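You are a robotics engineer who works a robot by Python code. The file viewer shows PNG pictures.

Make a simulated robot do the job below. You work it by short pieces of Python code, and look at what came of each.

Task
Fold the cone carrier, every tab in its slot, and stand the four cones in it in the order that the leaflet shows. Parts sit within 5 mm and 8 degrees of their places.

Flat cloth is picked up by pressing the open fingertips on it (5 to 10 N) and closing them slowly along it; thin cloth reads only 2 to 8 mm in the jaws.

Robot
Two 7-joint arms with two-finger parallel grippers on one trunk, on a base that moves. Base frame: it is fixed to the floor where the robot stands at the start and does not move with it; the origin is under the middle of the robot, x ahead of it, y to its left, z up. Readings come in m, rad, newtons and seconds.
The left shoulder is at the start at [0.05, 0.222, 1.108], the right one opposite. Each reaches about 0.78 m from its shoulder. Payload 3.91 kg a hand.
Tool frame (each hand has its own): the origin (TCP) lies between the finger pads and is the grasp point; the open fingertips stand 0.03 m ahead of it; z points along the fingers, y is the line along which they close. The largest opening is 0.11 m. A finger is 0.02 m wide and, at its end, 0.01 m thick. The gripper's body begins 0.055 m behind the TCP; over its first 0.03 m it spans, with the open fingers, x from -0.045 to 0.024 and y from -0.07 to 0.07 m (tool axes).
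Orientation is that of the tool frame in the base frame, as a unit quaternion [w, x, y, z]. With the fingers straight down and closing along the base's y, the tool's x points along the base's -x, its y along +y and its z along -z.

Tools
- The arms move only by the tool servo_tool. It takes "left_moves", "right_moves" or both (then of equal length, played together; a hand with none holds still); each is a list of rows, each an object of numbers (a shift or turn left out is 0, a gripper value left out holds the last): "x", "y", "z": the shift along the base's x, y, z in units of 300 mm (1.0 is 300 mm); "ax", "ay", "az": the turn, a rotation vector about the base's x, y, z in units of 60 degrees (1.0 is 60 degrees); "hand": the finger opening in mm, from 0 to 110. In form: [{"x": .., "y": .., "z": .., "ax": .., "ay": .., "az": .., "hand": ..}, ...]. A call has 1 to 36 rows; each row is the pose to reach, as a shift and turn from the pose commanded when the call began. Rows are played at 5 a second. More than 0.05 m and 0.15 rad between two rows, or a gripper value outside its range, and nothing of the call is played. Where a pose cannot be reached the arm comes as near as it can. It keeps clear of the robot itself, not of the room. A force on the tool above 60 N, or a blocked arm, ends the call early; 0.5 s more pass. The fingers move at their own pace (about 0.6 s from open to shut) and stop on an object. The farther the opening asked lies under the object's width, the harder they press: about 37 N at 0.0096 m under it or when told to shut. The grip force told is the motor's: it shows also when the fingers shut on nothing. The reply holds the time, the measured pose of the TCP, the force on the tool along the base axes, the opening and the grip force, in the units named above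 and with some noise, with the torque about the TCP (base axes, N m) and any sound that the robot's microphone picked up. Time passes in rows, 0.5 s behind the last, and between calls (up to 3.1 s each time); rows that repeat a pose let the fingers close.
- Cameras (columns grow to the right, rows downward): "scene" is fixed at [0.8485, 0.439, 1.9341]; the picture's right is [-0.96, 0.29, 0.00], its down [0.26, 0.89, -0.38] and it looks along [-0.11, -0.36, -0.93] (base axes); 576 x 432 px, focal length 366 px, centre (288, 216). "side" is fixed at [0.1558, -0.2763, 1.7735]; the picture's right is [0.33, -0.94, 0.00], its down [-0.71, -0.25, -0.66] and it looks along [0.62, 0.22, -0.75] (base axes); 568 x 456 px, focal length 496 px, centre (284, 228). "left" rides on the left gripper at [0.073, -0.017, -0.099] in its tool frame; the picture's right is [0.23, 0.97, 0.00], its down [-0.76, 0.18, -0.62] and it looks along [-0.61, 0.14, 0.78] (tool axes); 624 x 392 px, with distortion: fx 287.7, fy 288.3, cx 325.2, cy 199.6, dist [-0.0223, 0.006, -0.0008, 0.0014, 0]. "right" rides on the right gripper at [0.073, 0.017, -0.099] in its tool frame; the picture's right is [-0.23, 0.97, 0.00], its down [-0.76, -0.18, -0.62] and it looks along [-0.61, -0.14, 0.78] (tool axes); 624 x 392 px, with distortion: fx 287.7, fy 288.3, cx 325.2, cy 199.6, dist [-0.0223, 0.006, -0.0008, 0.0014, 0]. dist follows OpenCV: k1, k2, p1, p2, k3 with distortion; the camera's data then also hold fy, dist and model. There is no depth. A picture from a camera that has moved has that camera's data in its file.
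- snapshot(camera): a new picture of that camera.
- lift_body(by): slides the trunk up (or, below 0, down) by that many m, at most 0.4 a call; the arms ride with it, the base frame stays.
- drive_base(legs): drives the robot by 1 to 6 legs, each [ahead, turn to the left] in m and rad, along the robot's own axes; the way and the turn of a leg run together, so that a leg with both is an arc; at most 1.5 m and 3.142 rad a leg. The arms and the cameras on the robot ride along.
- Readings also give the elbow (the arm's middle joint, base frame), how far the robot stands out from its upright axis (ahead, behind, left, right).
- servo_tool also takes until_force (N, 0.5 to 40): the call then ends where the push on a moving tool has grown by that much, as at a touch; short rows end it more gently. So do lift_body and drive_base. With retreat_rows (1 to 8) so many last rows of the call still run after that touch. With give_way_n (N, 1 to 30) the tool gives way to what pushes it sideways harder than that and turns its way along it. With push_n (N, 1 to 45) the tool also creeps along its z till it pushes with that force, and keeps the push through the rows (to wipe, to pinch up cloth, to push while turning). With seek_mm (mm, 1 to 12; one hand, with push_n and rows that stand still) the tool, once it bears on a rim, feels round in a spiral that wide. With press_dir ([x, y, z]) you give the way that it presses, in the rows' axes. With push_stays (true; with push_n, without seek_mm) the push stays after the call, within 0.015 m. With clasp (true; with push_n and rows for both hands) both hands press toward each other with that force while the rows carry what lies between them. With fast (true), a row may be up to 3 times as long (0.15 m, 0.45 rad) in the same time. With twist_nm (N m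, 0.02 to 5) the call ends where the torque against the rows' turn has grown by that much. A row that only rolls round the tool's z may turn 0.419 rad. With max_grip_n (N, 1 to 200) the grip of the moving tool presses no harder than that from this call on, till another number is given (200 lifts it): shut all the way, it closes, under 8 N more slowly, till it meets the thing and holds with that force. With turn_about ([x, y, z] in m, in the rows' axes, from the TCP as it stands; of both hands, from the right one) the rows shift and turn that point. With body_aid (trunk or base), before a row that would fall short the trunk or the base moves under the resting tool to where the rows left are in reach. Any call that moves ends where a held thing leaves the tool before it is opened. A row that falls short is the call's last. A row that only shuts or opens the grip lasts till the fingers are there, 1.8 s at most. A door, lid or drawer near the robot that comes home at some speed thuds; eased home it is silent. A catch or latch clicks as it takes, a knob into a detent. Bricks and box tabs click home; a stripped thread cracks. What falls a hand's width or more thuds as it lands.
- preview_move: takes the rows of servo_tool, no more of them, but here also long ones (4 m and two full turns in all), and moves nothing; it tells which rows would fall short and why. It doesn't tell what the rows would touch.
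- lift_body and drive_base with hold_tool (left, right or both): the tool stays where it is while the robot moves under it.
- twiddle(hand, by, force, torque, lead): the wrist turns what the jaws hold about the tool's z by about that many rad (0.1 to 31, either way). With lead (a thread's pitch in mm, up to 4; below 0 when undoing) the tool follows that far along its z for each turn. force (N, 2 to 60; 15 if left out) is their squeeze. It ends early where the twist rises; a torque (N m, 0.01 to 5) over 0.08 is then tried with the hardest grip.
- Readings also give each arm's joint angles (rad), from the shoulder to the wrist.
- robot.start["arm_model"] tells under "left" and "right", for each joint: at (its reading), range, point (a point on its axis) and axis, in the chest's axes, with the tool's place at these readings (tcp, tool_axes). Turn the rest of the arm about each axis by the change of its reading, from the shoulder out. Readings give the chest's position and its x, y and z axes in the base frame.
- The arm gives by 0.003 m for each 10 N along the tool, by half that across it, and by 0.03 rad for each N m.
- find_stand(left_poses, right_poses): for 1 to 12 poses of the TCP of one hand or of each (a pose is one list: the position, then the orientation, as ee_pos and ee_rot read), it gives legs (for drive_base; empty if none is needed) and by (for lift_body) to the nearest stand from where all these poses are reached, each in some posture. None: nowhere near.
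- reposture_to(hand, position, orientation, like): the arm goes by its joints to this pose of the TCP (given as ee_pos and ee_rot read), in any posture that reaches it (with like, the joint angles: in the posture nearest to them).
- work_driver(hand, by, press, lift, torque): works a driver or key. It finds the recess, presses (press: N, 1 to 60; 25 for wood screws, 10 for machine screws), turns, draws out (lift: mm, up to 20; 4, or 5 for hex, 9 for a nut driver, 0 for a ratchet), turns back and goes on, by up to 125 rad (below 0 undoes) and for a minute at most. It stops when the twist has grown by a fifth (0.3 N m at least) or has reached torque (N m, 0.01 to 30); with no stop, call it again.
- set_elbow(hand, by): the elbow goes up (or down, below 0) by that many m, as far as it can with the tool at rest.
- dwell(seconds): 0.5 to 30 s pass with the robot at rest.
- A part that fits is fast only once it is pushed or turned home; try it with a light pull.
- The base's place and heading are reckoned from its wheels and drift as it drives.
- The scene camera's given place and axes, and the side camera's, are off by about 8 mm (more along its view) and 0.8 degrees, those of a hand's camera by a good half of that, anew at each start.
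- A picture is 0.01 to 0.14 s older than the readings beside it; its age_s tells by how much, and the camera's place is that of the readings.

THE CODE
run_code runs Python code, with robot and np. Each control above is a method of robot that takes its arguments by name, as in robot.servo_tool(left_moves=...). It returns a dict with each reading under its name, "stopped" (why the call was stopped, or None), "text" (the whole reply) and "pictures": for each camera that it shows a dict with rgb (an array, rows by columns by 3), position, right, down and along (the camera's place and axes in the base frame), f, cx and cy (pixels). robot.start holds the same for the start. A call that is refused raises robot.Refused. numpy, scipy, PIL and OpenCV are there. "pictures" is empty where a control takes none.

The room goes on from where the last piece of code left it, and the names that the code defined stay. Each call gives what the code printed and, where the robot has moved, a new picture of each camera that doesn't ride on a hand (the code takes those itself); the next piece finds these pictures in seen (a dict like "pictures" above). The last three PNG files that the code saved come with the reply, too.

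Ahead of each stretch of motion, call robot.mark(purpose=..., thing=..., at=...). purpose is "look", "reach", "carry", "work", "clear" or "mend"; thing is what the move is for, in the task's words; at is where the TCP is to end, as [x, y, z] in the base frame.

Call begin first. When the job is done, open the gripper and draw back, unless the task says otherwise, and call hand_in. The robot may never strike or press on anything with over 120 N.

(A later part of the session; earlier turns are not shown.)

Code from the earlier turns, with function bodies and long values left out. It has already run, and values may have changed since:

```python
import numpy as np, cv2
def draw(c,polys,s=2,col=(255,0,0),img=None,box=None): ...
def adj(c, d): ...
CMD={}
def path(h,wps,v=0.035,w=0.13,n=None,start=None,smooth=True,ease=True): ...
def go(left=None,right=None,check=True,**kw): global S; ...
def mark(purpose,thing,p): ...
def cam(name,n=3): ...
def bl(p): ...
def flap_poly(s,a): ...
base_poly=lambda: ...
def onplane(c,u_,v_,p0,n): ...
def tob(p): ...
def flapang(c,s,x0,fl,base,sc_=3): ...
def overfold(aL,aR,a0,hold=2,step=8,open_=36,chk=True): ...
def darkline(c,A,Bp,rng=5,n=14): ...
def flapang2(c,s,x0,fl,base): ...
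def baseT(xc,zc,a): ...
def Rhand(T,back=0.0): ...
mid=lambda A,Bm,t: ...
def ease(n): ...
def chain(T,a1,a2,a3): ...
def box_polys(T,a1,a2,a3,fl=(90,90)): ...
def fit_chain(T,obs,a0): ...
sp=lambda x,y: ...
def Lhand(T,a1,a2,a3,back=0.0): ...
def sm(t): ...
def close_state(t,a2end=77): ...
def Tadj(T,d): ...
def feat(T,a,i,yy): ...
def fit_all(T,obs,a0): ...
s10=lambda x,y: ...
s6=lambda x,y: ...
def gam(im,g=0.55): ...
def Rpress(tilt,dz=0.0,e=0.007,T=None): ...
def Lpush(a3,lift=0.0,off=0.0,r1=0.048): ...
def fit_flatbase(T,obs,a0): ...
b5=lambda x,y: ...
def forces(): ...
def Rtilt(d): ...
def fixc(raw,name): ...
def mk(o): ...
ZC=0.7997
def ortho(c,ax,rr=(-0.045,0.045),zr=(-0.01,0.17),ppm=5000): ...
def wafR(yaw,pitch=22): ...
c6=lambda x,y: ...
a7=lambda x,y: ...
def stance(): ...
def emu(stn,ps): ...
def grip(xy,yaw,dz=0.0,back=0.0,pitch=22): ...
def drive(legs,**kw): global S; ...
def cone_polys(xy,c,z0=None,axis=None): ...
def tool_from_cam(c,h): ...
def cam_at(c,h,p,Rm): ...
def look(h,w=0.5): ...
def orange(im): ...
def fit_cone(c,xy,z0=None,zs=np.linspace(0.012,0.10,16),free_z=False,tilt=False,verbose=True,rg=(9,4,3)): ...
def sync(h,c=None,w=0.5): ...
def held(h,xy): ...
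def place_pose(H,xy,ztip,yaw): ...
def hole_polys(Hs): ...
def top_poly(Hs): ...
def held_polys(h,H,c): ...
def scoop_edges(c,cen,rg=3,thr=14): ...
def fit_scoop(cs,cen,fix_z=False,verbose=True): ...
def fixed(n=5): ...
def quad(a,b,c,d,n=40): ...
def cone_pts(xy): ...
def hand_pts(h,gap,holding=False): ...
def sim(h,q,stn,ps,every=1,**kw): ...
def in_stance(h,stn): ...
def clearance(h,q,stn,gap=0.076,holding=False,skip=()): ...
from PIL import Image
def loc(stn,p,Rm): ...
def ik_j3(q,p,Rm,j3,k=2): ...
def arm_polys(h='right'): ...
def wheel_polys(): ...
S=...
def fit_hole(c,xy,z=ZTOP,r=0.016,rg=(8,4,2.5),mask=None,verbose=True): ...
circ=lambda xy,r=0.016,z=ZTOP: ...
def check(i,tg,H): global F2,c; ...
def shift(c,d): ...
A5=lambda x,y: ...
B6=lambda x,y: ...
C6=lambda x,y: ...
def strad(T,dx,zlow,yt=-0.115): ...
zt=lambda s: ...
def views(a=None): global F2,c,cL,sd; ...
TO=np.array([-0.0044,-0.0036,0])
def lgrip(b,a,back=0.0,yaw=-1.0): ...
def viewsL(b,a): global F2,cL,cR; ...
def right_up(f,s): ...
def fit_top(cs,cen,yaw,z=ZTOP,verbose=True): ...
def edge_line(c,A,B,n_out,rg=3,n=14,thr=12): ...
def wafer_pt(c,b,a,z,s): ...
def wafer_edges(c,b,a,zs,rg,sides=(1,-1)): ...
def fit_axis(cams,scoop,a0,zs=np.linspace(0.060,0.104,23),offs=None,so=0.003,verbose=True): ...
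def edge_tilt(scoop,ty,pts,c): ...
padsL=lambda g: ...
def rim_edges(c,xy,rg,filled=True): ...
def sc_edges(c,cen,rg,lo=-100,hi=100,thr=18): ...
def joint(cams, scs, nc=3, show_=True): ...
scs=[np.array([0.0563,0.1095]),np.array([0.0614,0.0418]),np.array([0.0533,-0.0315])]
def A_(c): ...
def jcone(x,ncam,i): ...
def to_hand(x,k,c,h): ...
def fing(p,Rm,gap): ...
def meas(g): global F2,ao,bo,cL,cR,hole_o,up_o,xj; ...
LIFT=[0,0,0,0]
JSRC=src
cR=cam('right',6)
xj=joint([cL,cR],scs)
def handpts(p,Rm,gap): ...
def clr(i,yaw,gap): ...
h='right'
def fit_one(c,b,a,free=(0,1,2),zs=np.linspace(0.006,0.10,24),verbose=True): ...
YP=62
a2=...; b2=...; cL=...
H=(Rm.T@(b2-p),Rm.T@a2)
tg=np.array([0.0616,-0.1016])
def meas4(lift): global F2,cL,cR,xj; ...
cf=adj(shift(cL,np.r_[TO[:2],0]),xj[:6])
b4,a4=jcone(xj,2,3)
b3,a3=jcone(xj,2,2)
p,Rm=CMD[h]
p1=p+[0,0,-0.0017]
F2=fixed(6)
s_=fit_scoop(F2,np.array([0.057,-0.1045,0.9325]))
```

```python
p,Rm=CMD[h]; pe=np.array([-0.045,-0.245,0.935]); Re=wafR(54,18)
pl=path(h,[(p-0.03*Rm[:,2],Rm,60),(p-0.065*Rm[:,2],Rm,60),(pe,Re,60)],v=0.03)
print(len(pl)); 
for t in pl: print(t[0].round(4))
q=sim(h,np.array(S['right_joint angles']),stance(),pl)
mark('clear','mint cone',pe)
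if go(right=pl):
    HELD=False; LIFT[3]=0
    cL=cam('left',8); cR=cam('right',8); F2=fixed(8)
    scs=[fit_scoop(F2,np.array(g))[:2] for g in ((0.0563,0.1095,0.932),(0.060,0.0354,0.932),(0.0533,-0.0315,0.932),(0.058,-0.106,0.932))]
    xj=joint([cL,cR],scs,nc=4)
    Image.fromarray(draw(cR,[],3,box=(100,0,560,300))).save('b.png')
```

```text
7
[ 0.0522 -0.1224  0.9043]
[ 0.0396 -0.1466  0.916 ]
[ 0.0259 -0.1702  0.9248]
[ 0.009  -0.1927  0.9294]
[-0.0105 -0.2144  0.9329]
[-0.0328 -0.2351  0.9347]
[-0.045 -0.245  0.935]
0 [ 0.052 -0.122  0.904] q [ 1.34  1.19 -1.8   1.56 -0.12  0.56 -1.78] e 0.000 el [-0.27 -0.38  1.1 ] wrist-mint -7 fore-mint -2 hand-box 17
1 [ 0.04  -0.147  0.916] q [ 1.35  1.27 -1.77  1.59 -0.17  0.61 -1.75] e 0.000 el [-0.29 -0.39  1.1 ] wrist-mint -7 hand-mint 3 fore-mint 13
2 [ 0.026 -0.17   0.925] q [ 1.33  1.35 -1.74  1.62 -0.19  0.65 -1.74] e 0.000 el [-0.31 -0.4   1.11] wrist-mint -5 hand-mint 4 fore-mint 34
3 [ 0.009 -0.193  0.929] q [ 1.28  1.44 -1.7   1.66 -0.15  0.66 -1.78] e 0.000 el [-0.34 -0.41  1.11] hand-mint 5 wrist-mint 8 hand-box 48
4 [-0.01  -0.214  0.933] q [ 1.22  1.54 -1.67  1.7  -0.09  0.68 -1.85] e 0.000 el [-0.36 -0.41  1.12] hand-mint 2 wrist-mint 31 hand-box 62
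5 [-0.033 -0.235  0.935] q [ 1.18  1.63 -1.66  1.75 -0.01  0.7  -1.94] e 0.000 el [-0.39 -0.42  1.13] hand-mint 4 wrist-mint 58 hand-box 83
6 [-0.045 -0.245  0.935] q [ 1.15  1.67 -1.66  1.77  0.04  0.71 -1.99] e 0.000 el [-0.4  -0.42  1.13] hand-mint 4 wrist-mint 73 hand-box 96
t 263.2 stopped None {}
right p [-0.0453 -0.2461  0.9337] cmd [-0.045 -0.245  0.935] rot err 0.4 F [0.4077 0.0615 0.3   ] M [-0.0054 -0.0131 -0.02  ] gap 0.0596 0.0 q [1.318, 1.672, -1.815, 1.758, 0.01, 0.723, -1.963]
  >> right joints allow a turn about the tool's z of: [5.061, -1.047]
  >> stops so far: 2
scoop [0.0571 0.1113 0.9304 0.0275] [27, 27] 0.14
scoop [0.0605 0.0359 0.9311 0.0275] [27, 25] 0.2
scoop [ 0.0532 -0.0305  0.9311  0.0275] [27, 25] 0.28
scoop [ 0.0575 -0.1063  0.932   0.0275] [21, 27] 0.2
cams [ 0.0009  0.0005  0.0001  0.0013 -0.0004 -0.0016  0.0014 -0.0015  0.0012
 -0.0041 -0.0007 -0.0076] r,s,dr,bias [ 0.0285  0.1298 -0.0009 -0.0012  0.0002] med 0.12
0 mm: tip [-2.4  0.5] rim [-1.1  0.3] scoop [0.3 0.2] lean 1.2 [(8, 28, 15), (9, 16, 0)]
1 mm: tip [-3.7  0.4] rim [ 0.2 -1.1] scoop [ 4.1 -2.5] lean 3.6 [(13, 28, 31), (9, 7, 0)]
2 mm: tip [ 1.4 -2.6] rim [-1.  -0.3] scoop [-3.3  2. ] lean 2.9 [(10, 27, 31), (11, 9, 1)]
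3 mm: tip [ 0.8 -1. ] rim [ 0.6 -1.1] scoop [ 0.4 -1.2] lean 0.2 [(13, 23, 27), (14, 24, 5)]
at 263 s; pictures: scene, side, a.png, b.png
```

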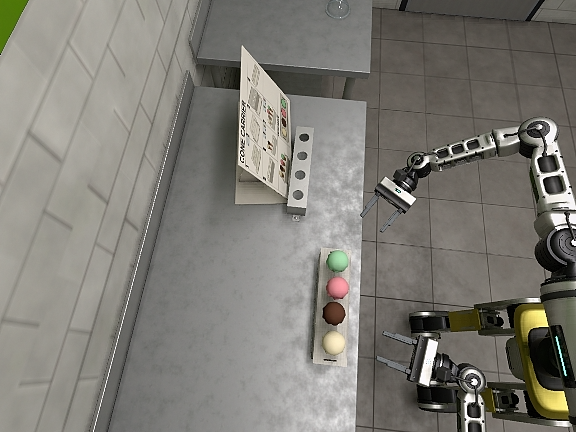

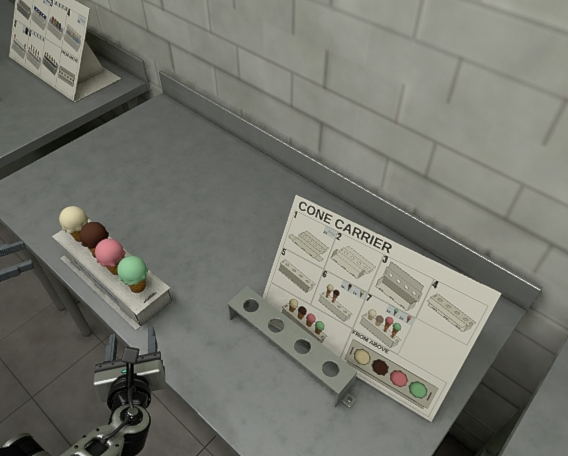

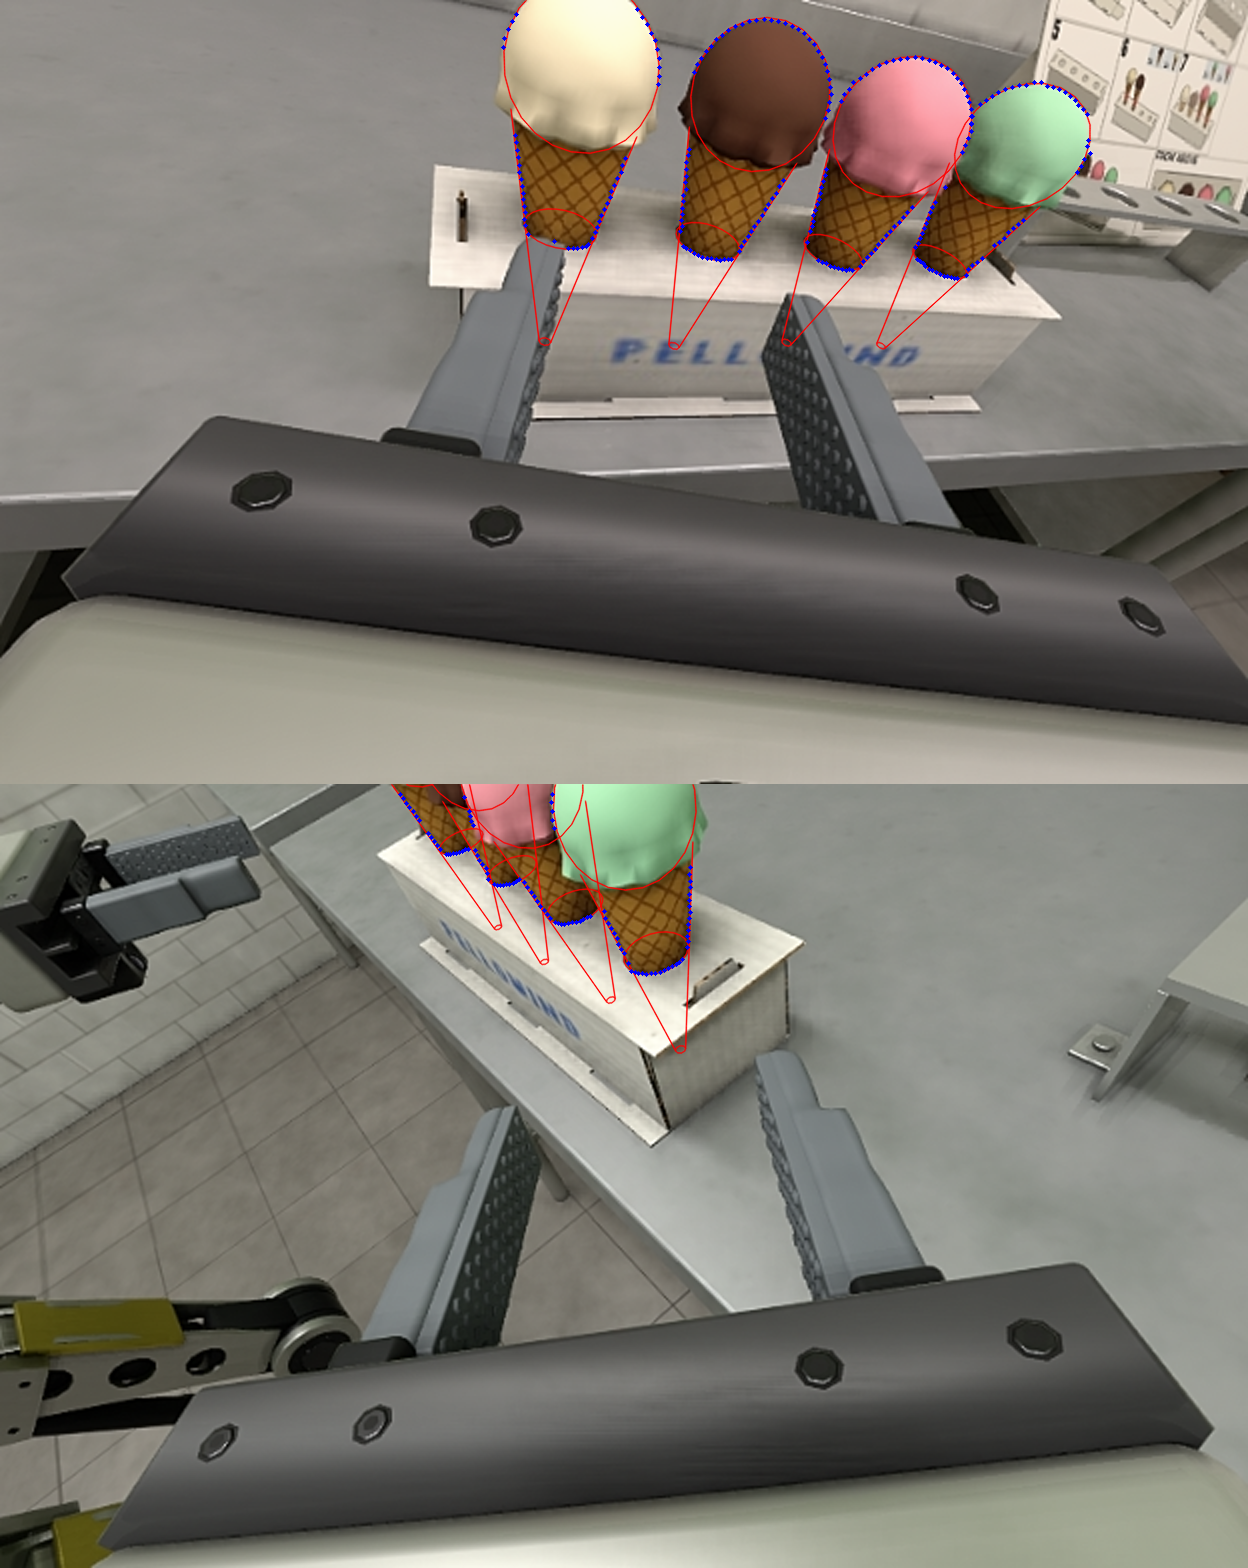

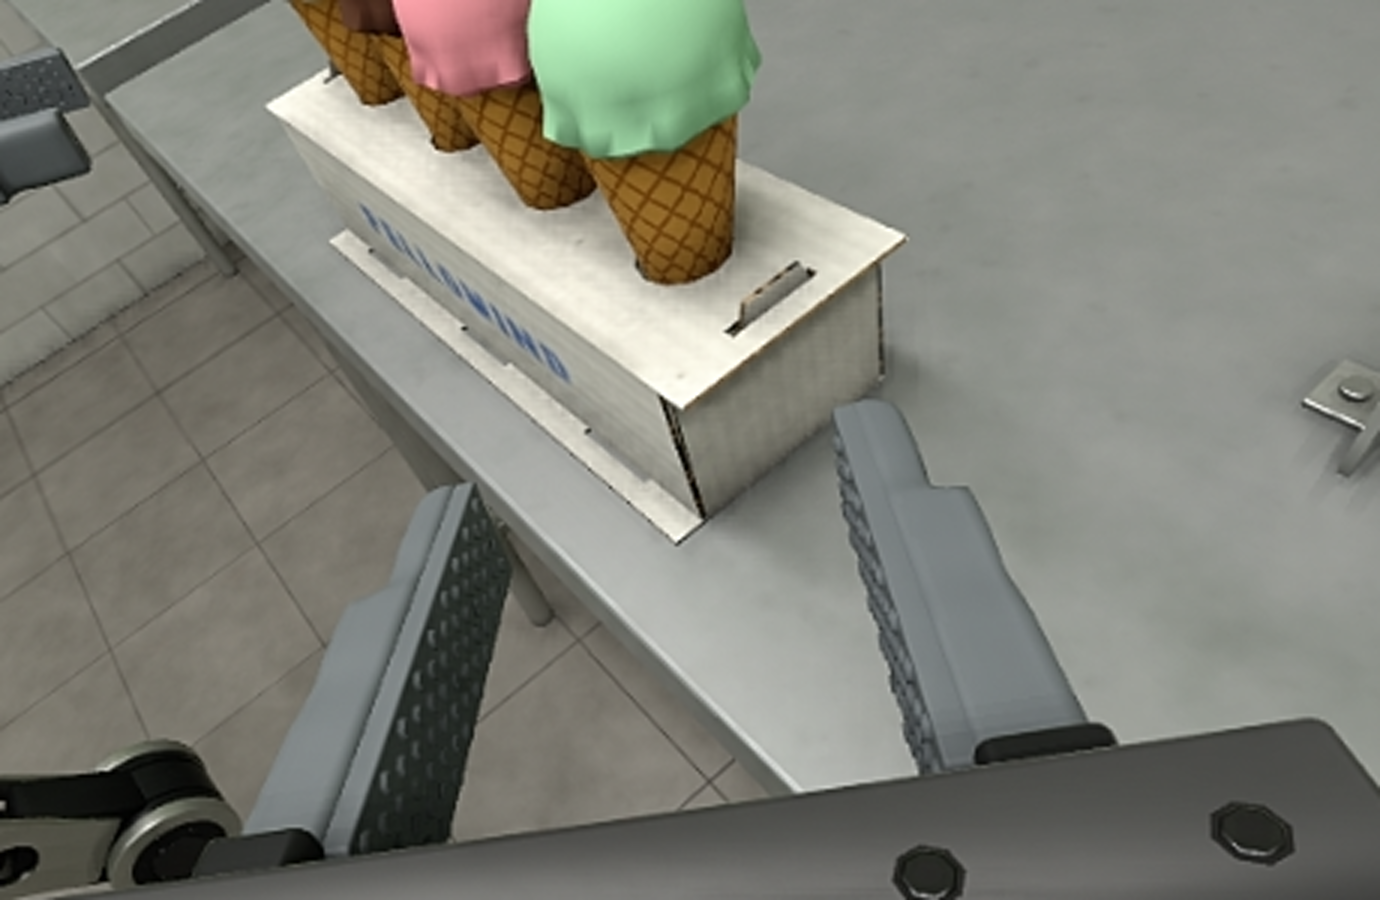

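```python
F2=fixed(10); cL=cam('left',10); cR=cam('right',10)
Image.fromarray(np.hstack([draw(F2[1],[],5,box=(262,190,505,425)),cv2.resize(draw(F2[1],[],5,box=(45,195,190,345)),None,fx=1175/750,fy=1175/750,interpolation=cv2.INTER_CUBIC)[:1175]])).save('a.png')
Image.fromarray(draw(cL,[],5,box=(205,0,545,225))).save('b.png')
Image.fromarray(draw(cR,[],7,box=(180,10,410,190))).save('c.png')
print(S['text'][:1500])
```

```text
t: 263.2
left_ee_pos: [0.6062, 0.4762, 0.9242]
left_ee_rot: [0.215, 0.715, -0.241, 0.62]
left_contact_force: [-0.3, 0.1, 0.3]
left_moment: [0.02, 0.0, 0.0]
left_finger_gap: 0.0541
left_gripper_force: 0.0
left_joint angles: [0.663, 0.461, -1.475, 2.189, -0.658, -1.295, -1.785]
left_elbow: [0.5447, 0.8638, 0.9148]
right_ee_pos: [0.5032, 0.1271, 0.9337]
right_ee_rot: [-0.161, 0.777, 0.219, 0.568]
right_contact_force: [0.4, -0.1, 0.3]
right_moment: [-0.01, -0.01, -0.02]
right_finger_gap: 0.0596
right_gripper_force: 0.0
right_joint angles: [1.318, 1.672, -1.815, 1.758, 0.01, 0.723, -1.963]
right_elbow: [0.1052, 0.1067, 1.1325]
right joints allow a turn about the tool's z of: [5.061, -1.047]
trunk travel left (down, up): [-0.374, 0.108]
robot x, y, heading: [0.2299, 0.6125, -0.314]
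stands out: [0.461, 0.293, 0.393, 0.574]
chest position: [0.2302, 0.6118, 1.132]
chest axes: [[0.9513, -0.3084, 0.0], [0.3084, 0.9513, 0.0], [0.0, 0.0, 1.0]]
stops so far: 2
at 263 s; pictures: b.png, c.png
```

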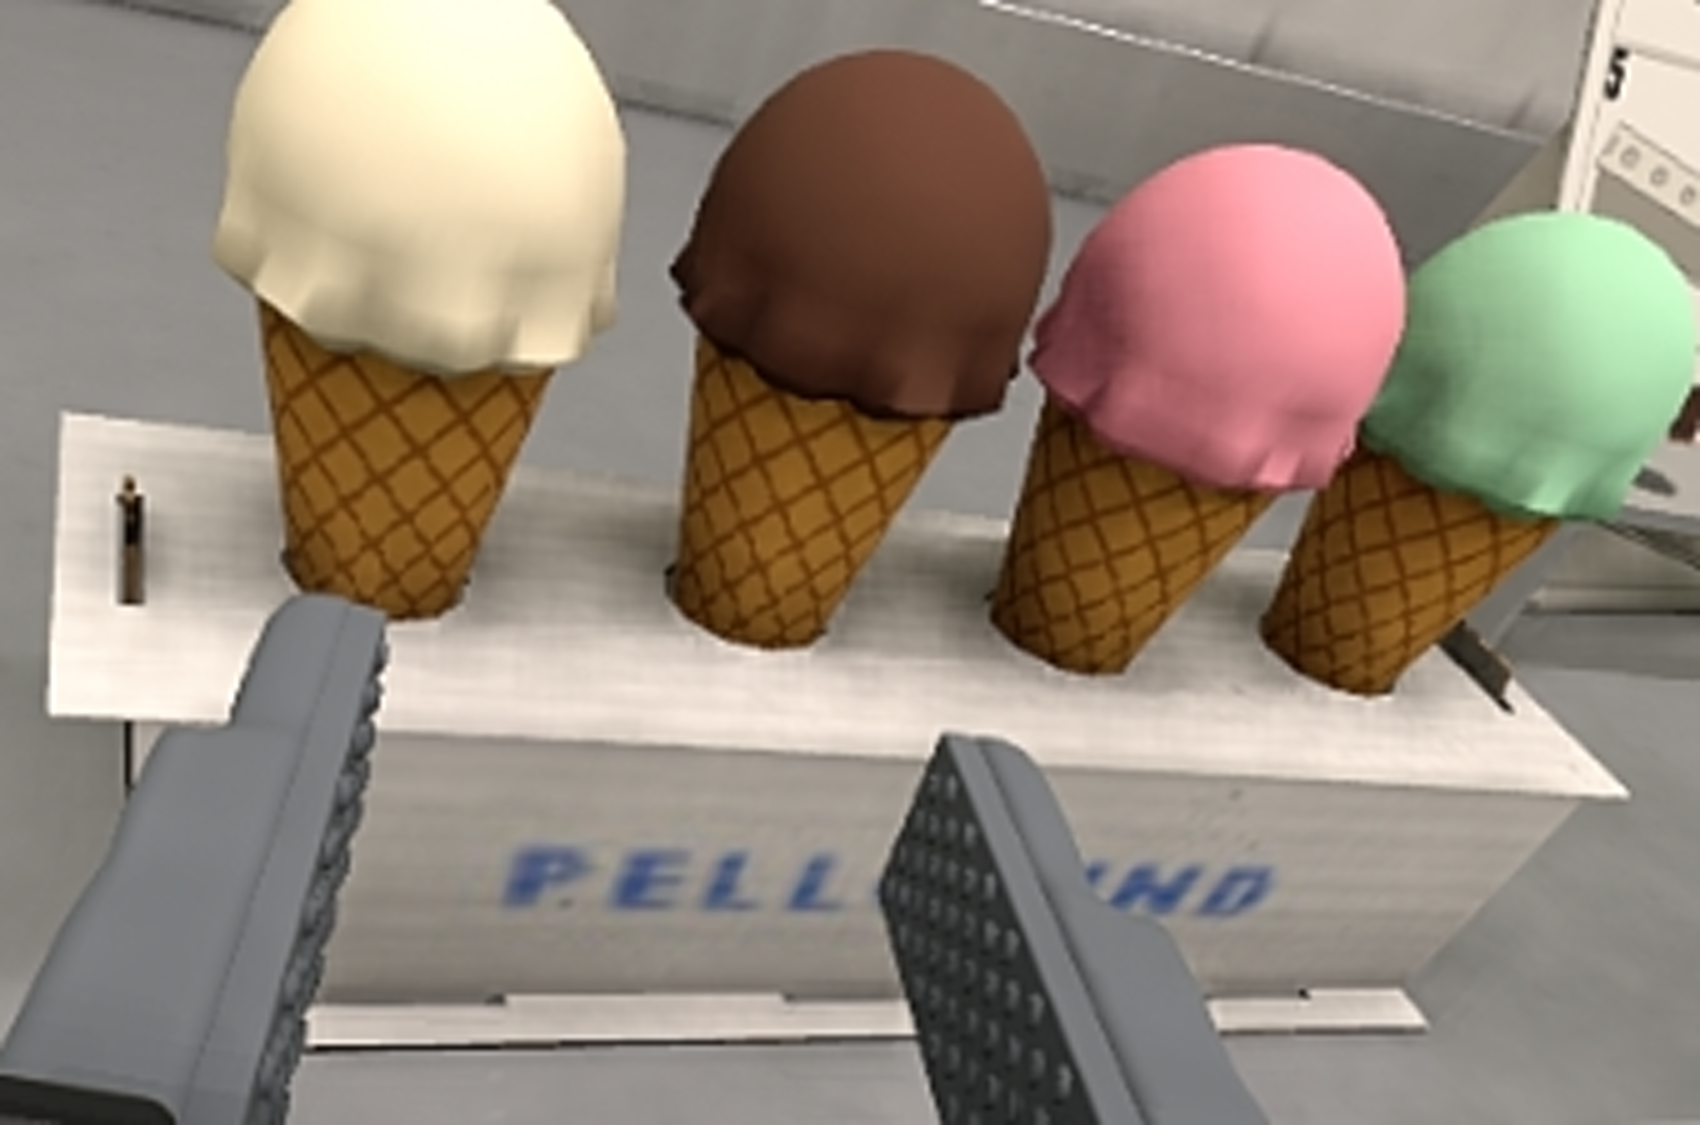

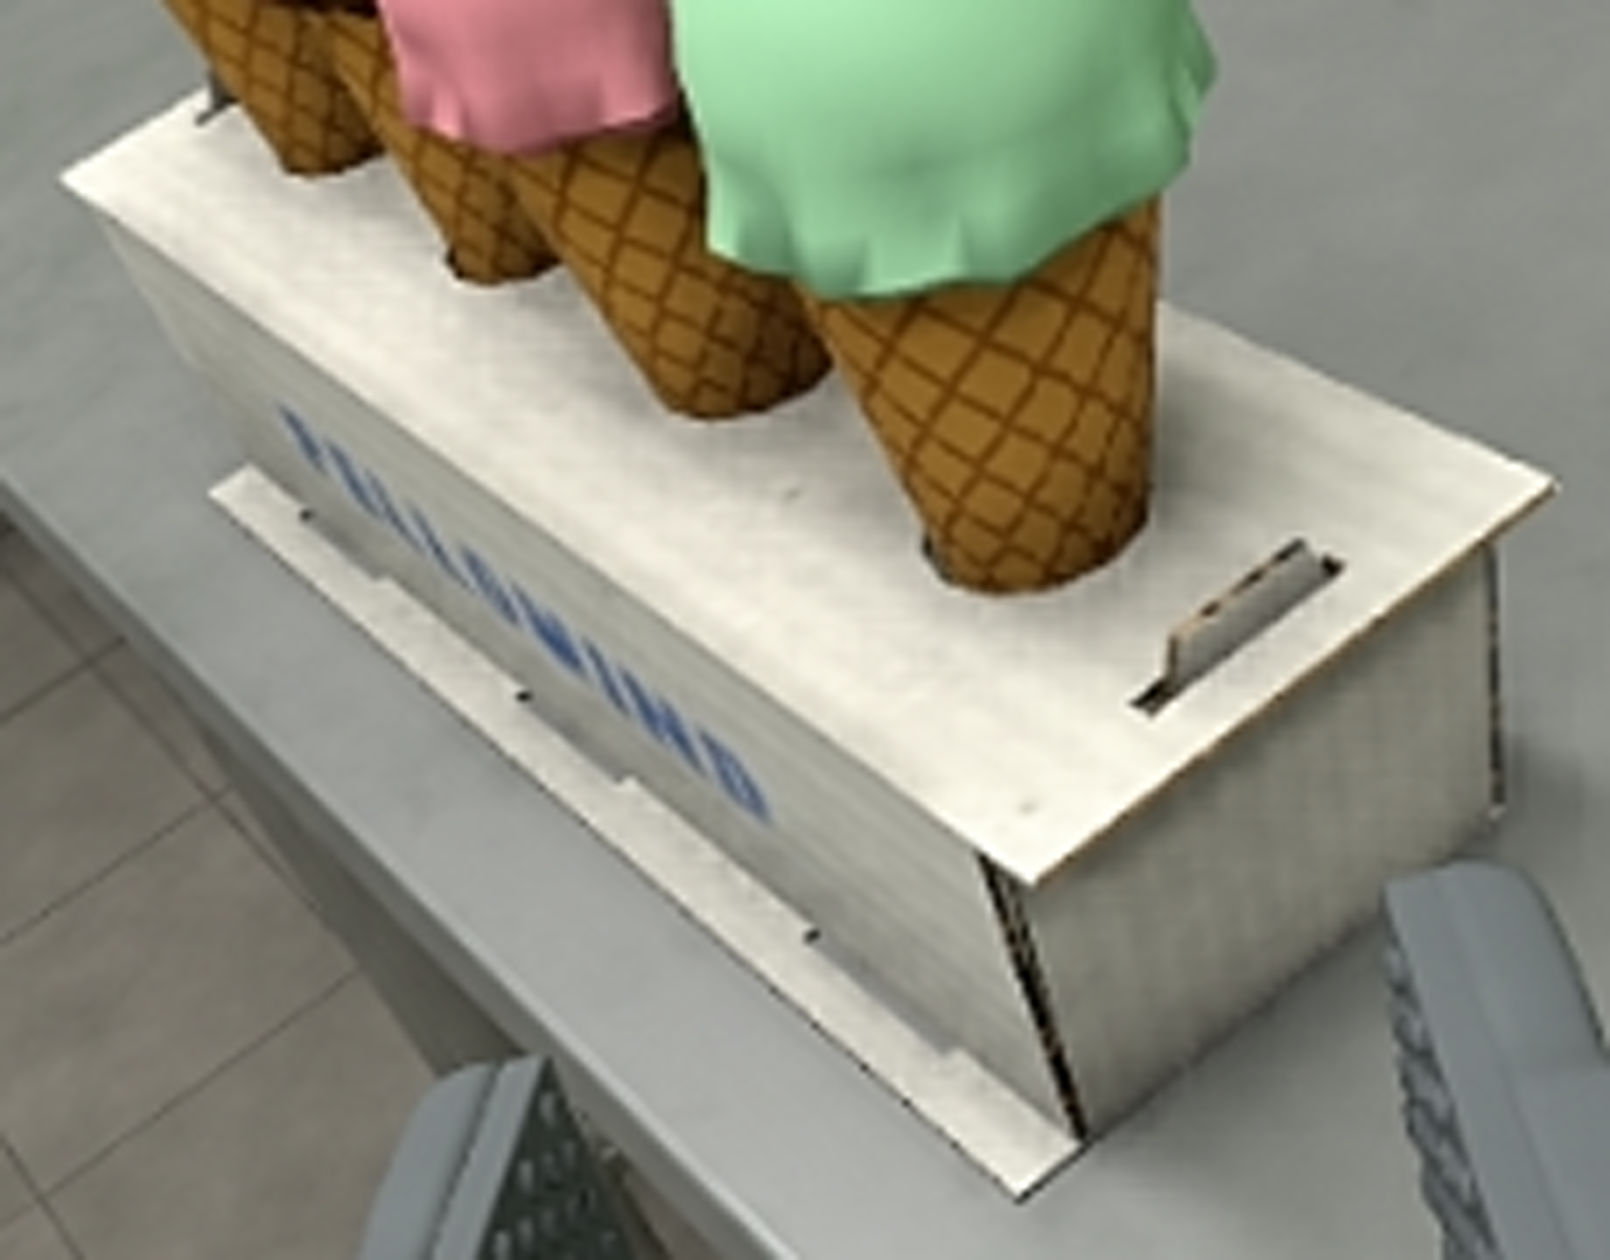

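```python
Image.fromarray(draw(F2[1],[],5,box=(262,190,505,425))).save('a.png')
Image.fromarray(draw(F2[1],[],6,box=(45,195,190,345))).save('b.png')
```

```text
at 263 s; pictures: a.png, b.png
```

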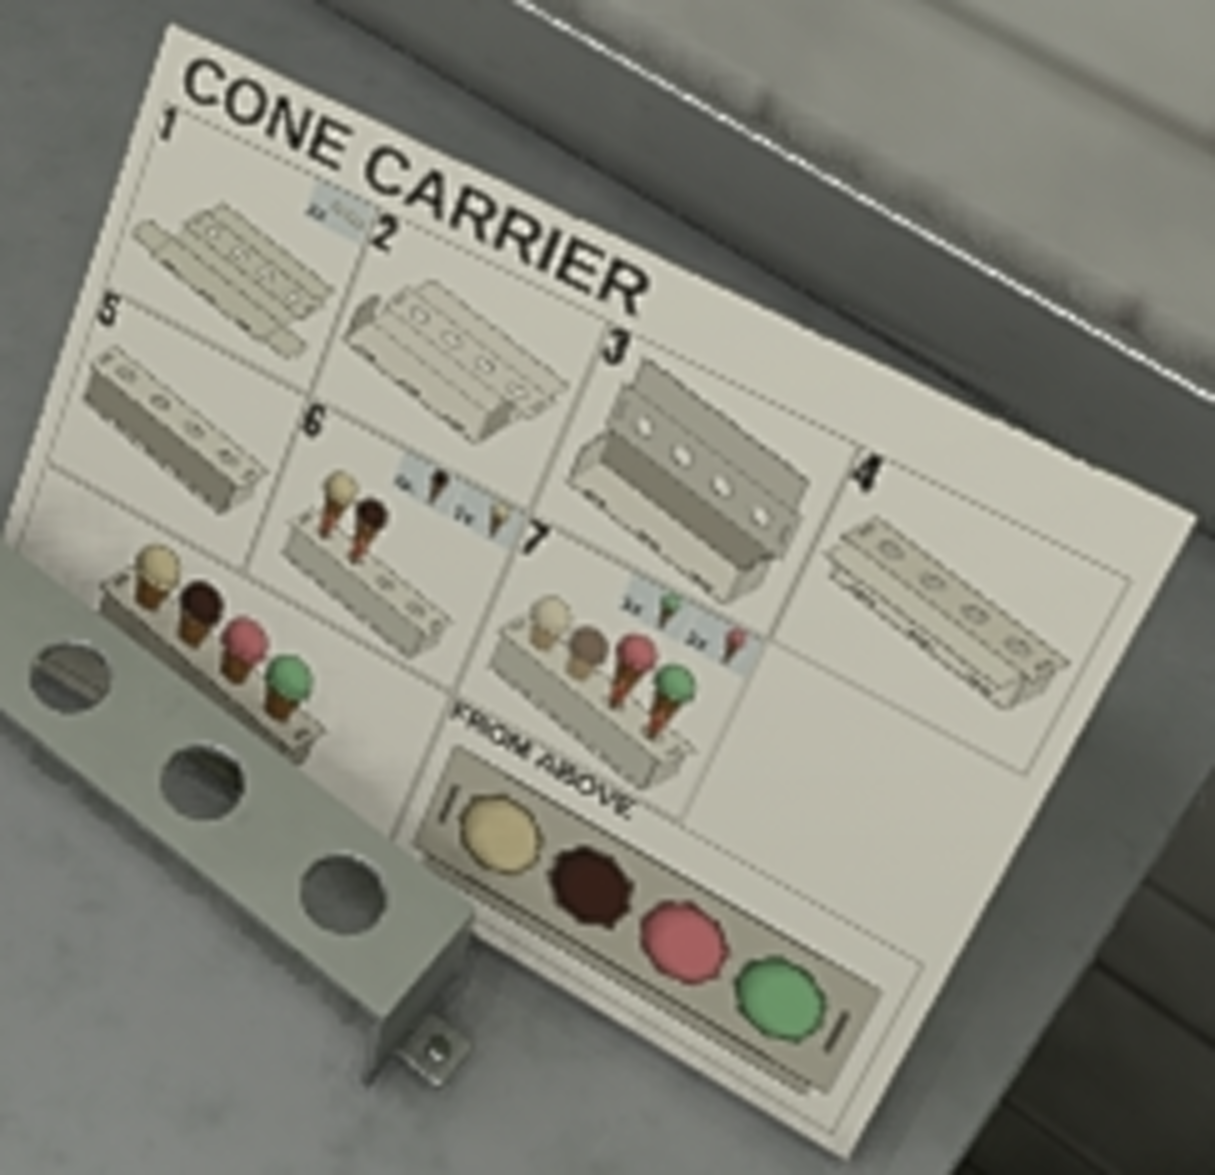

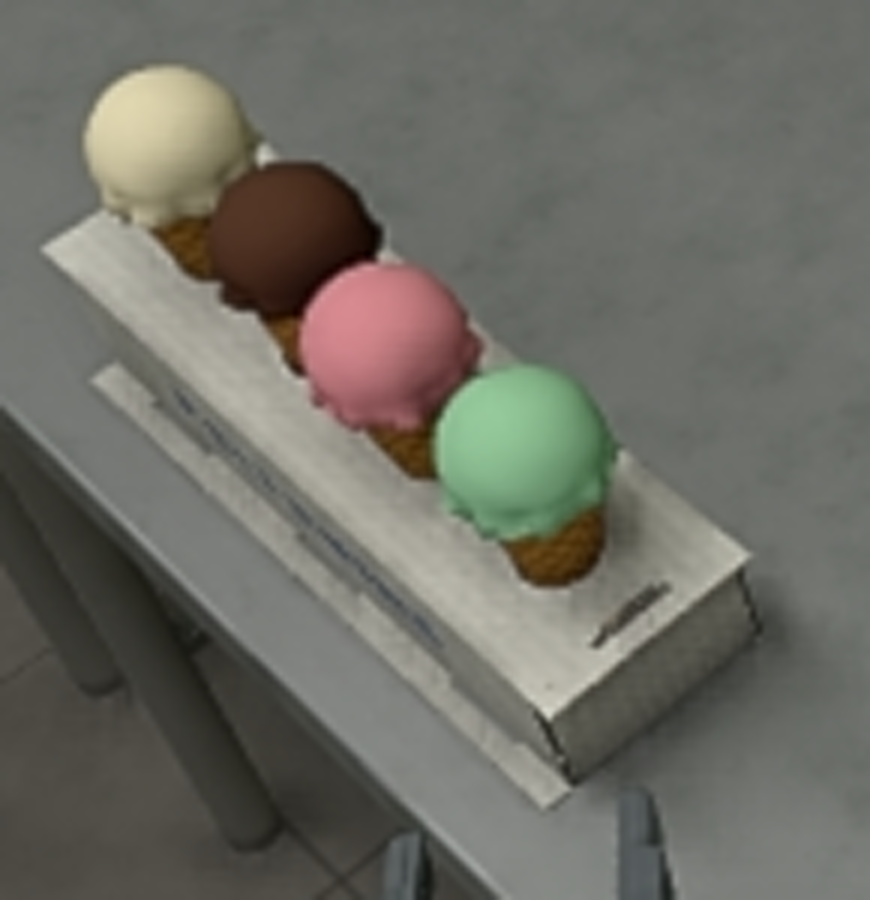

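Request:
hand_in()

```text
Handed in.
```

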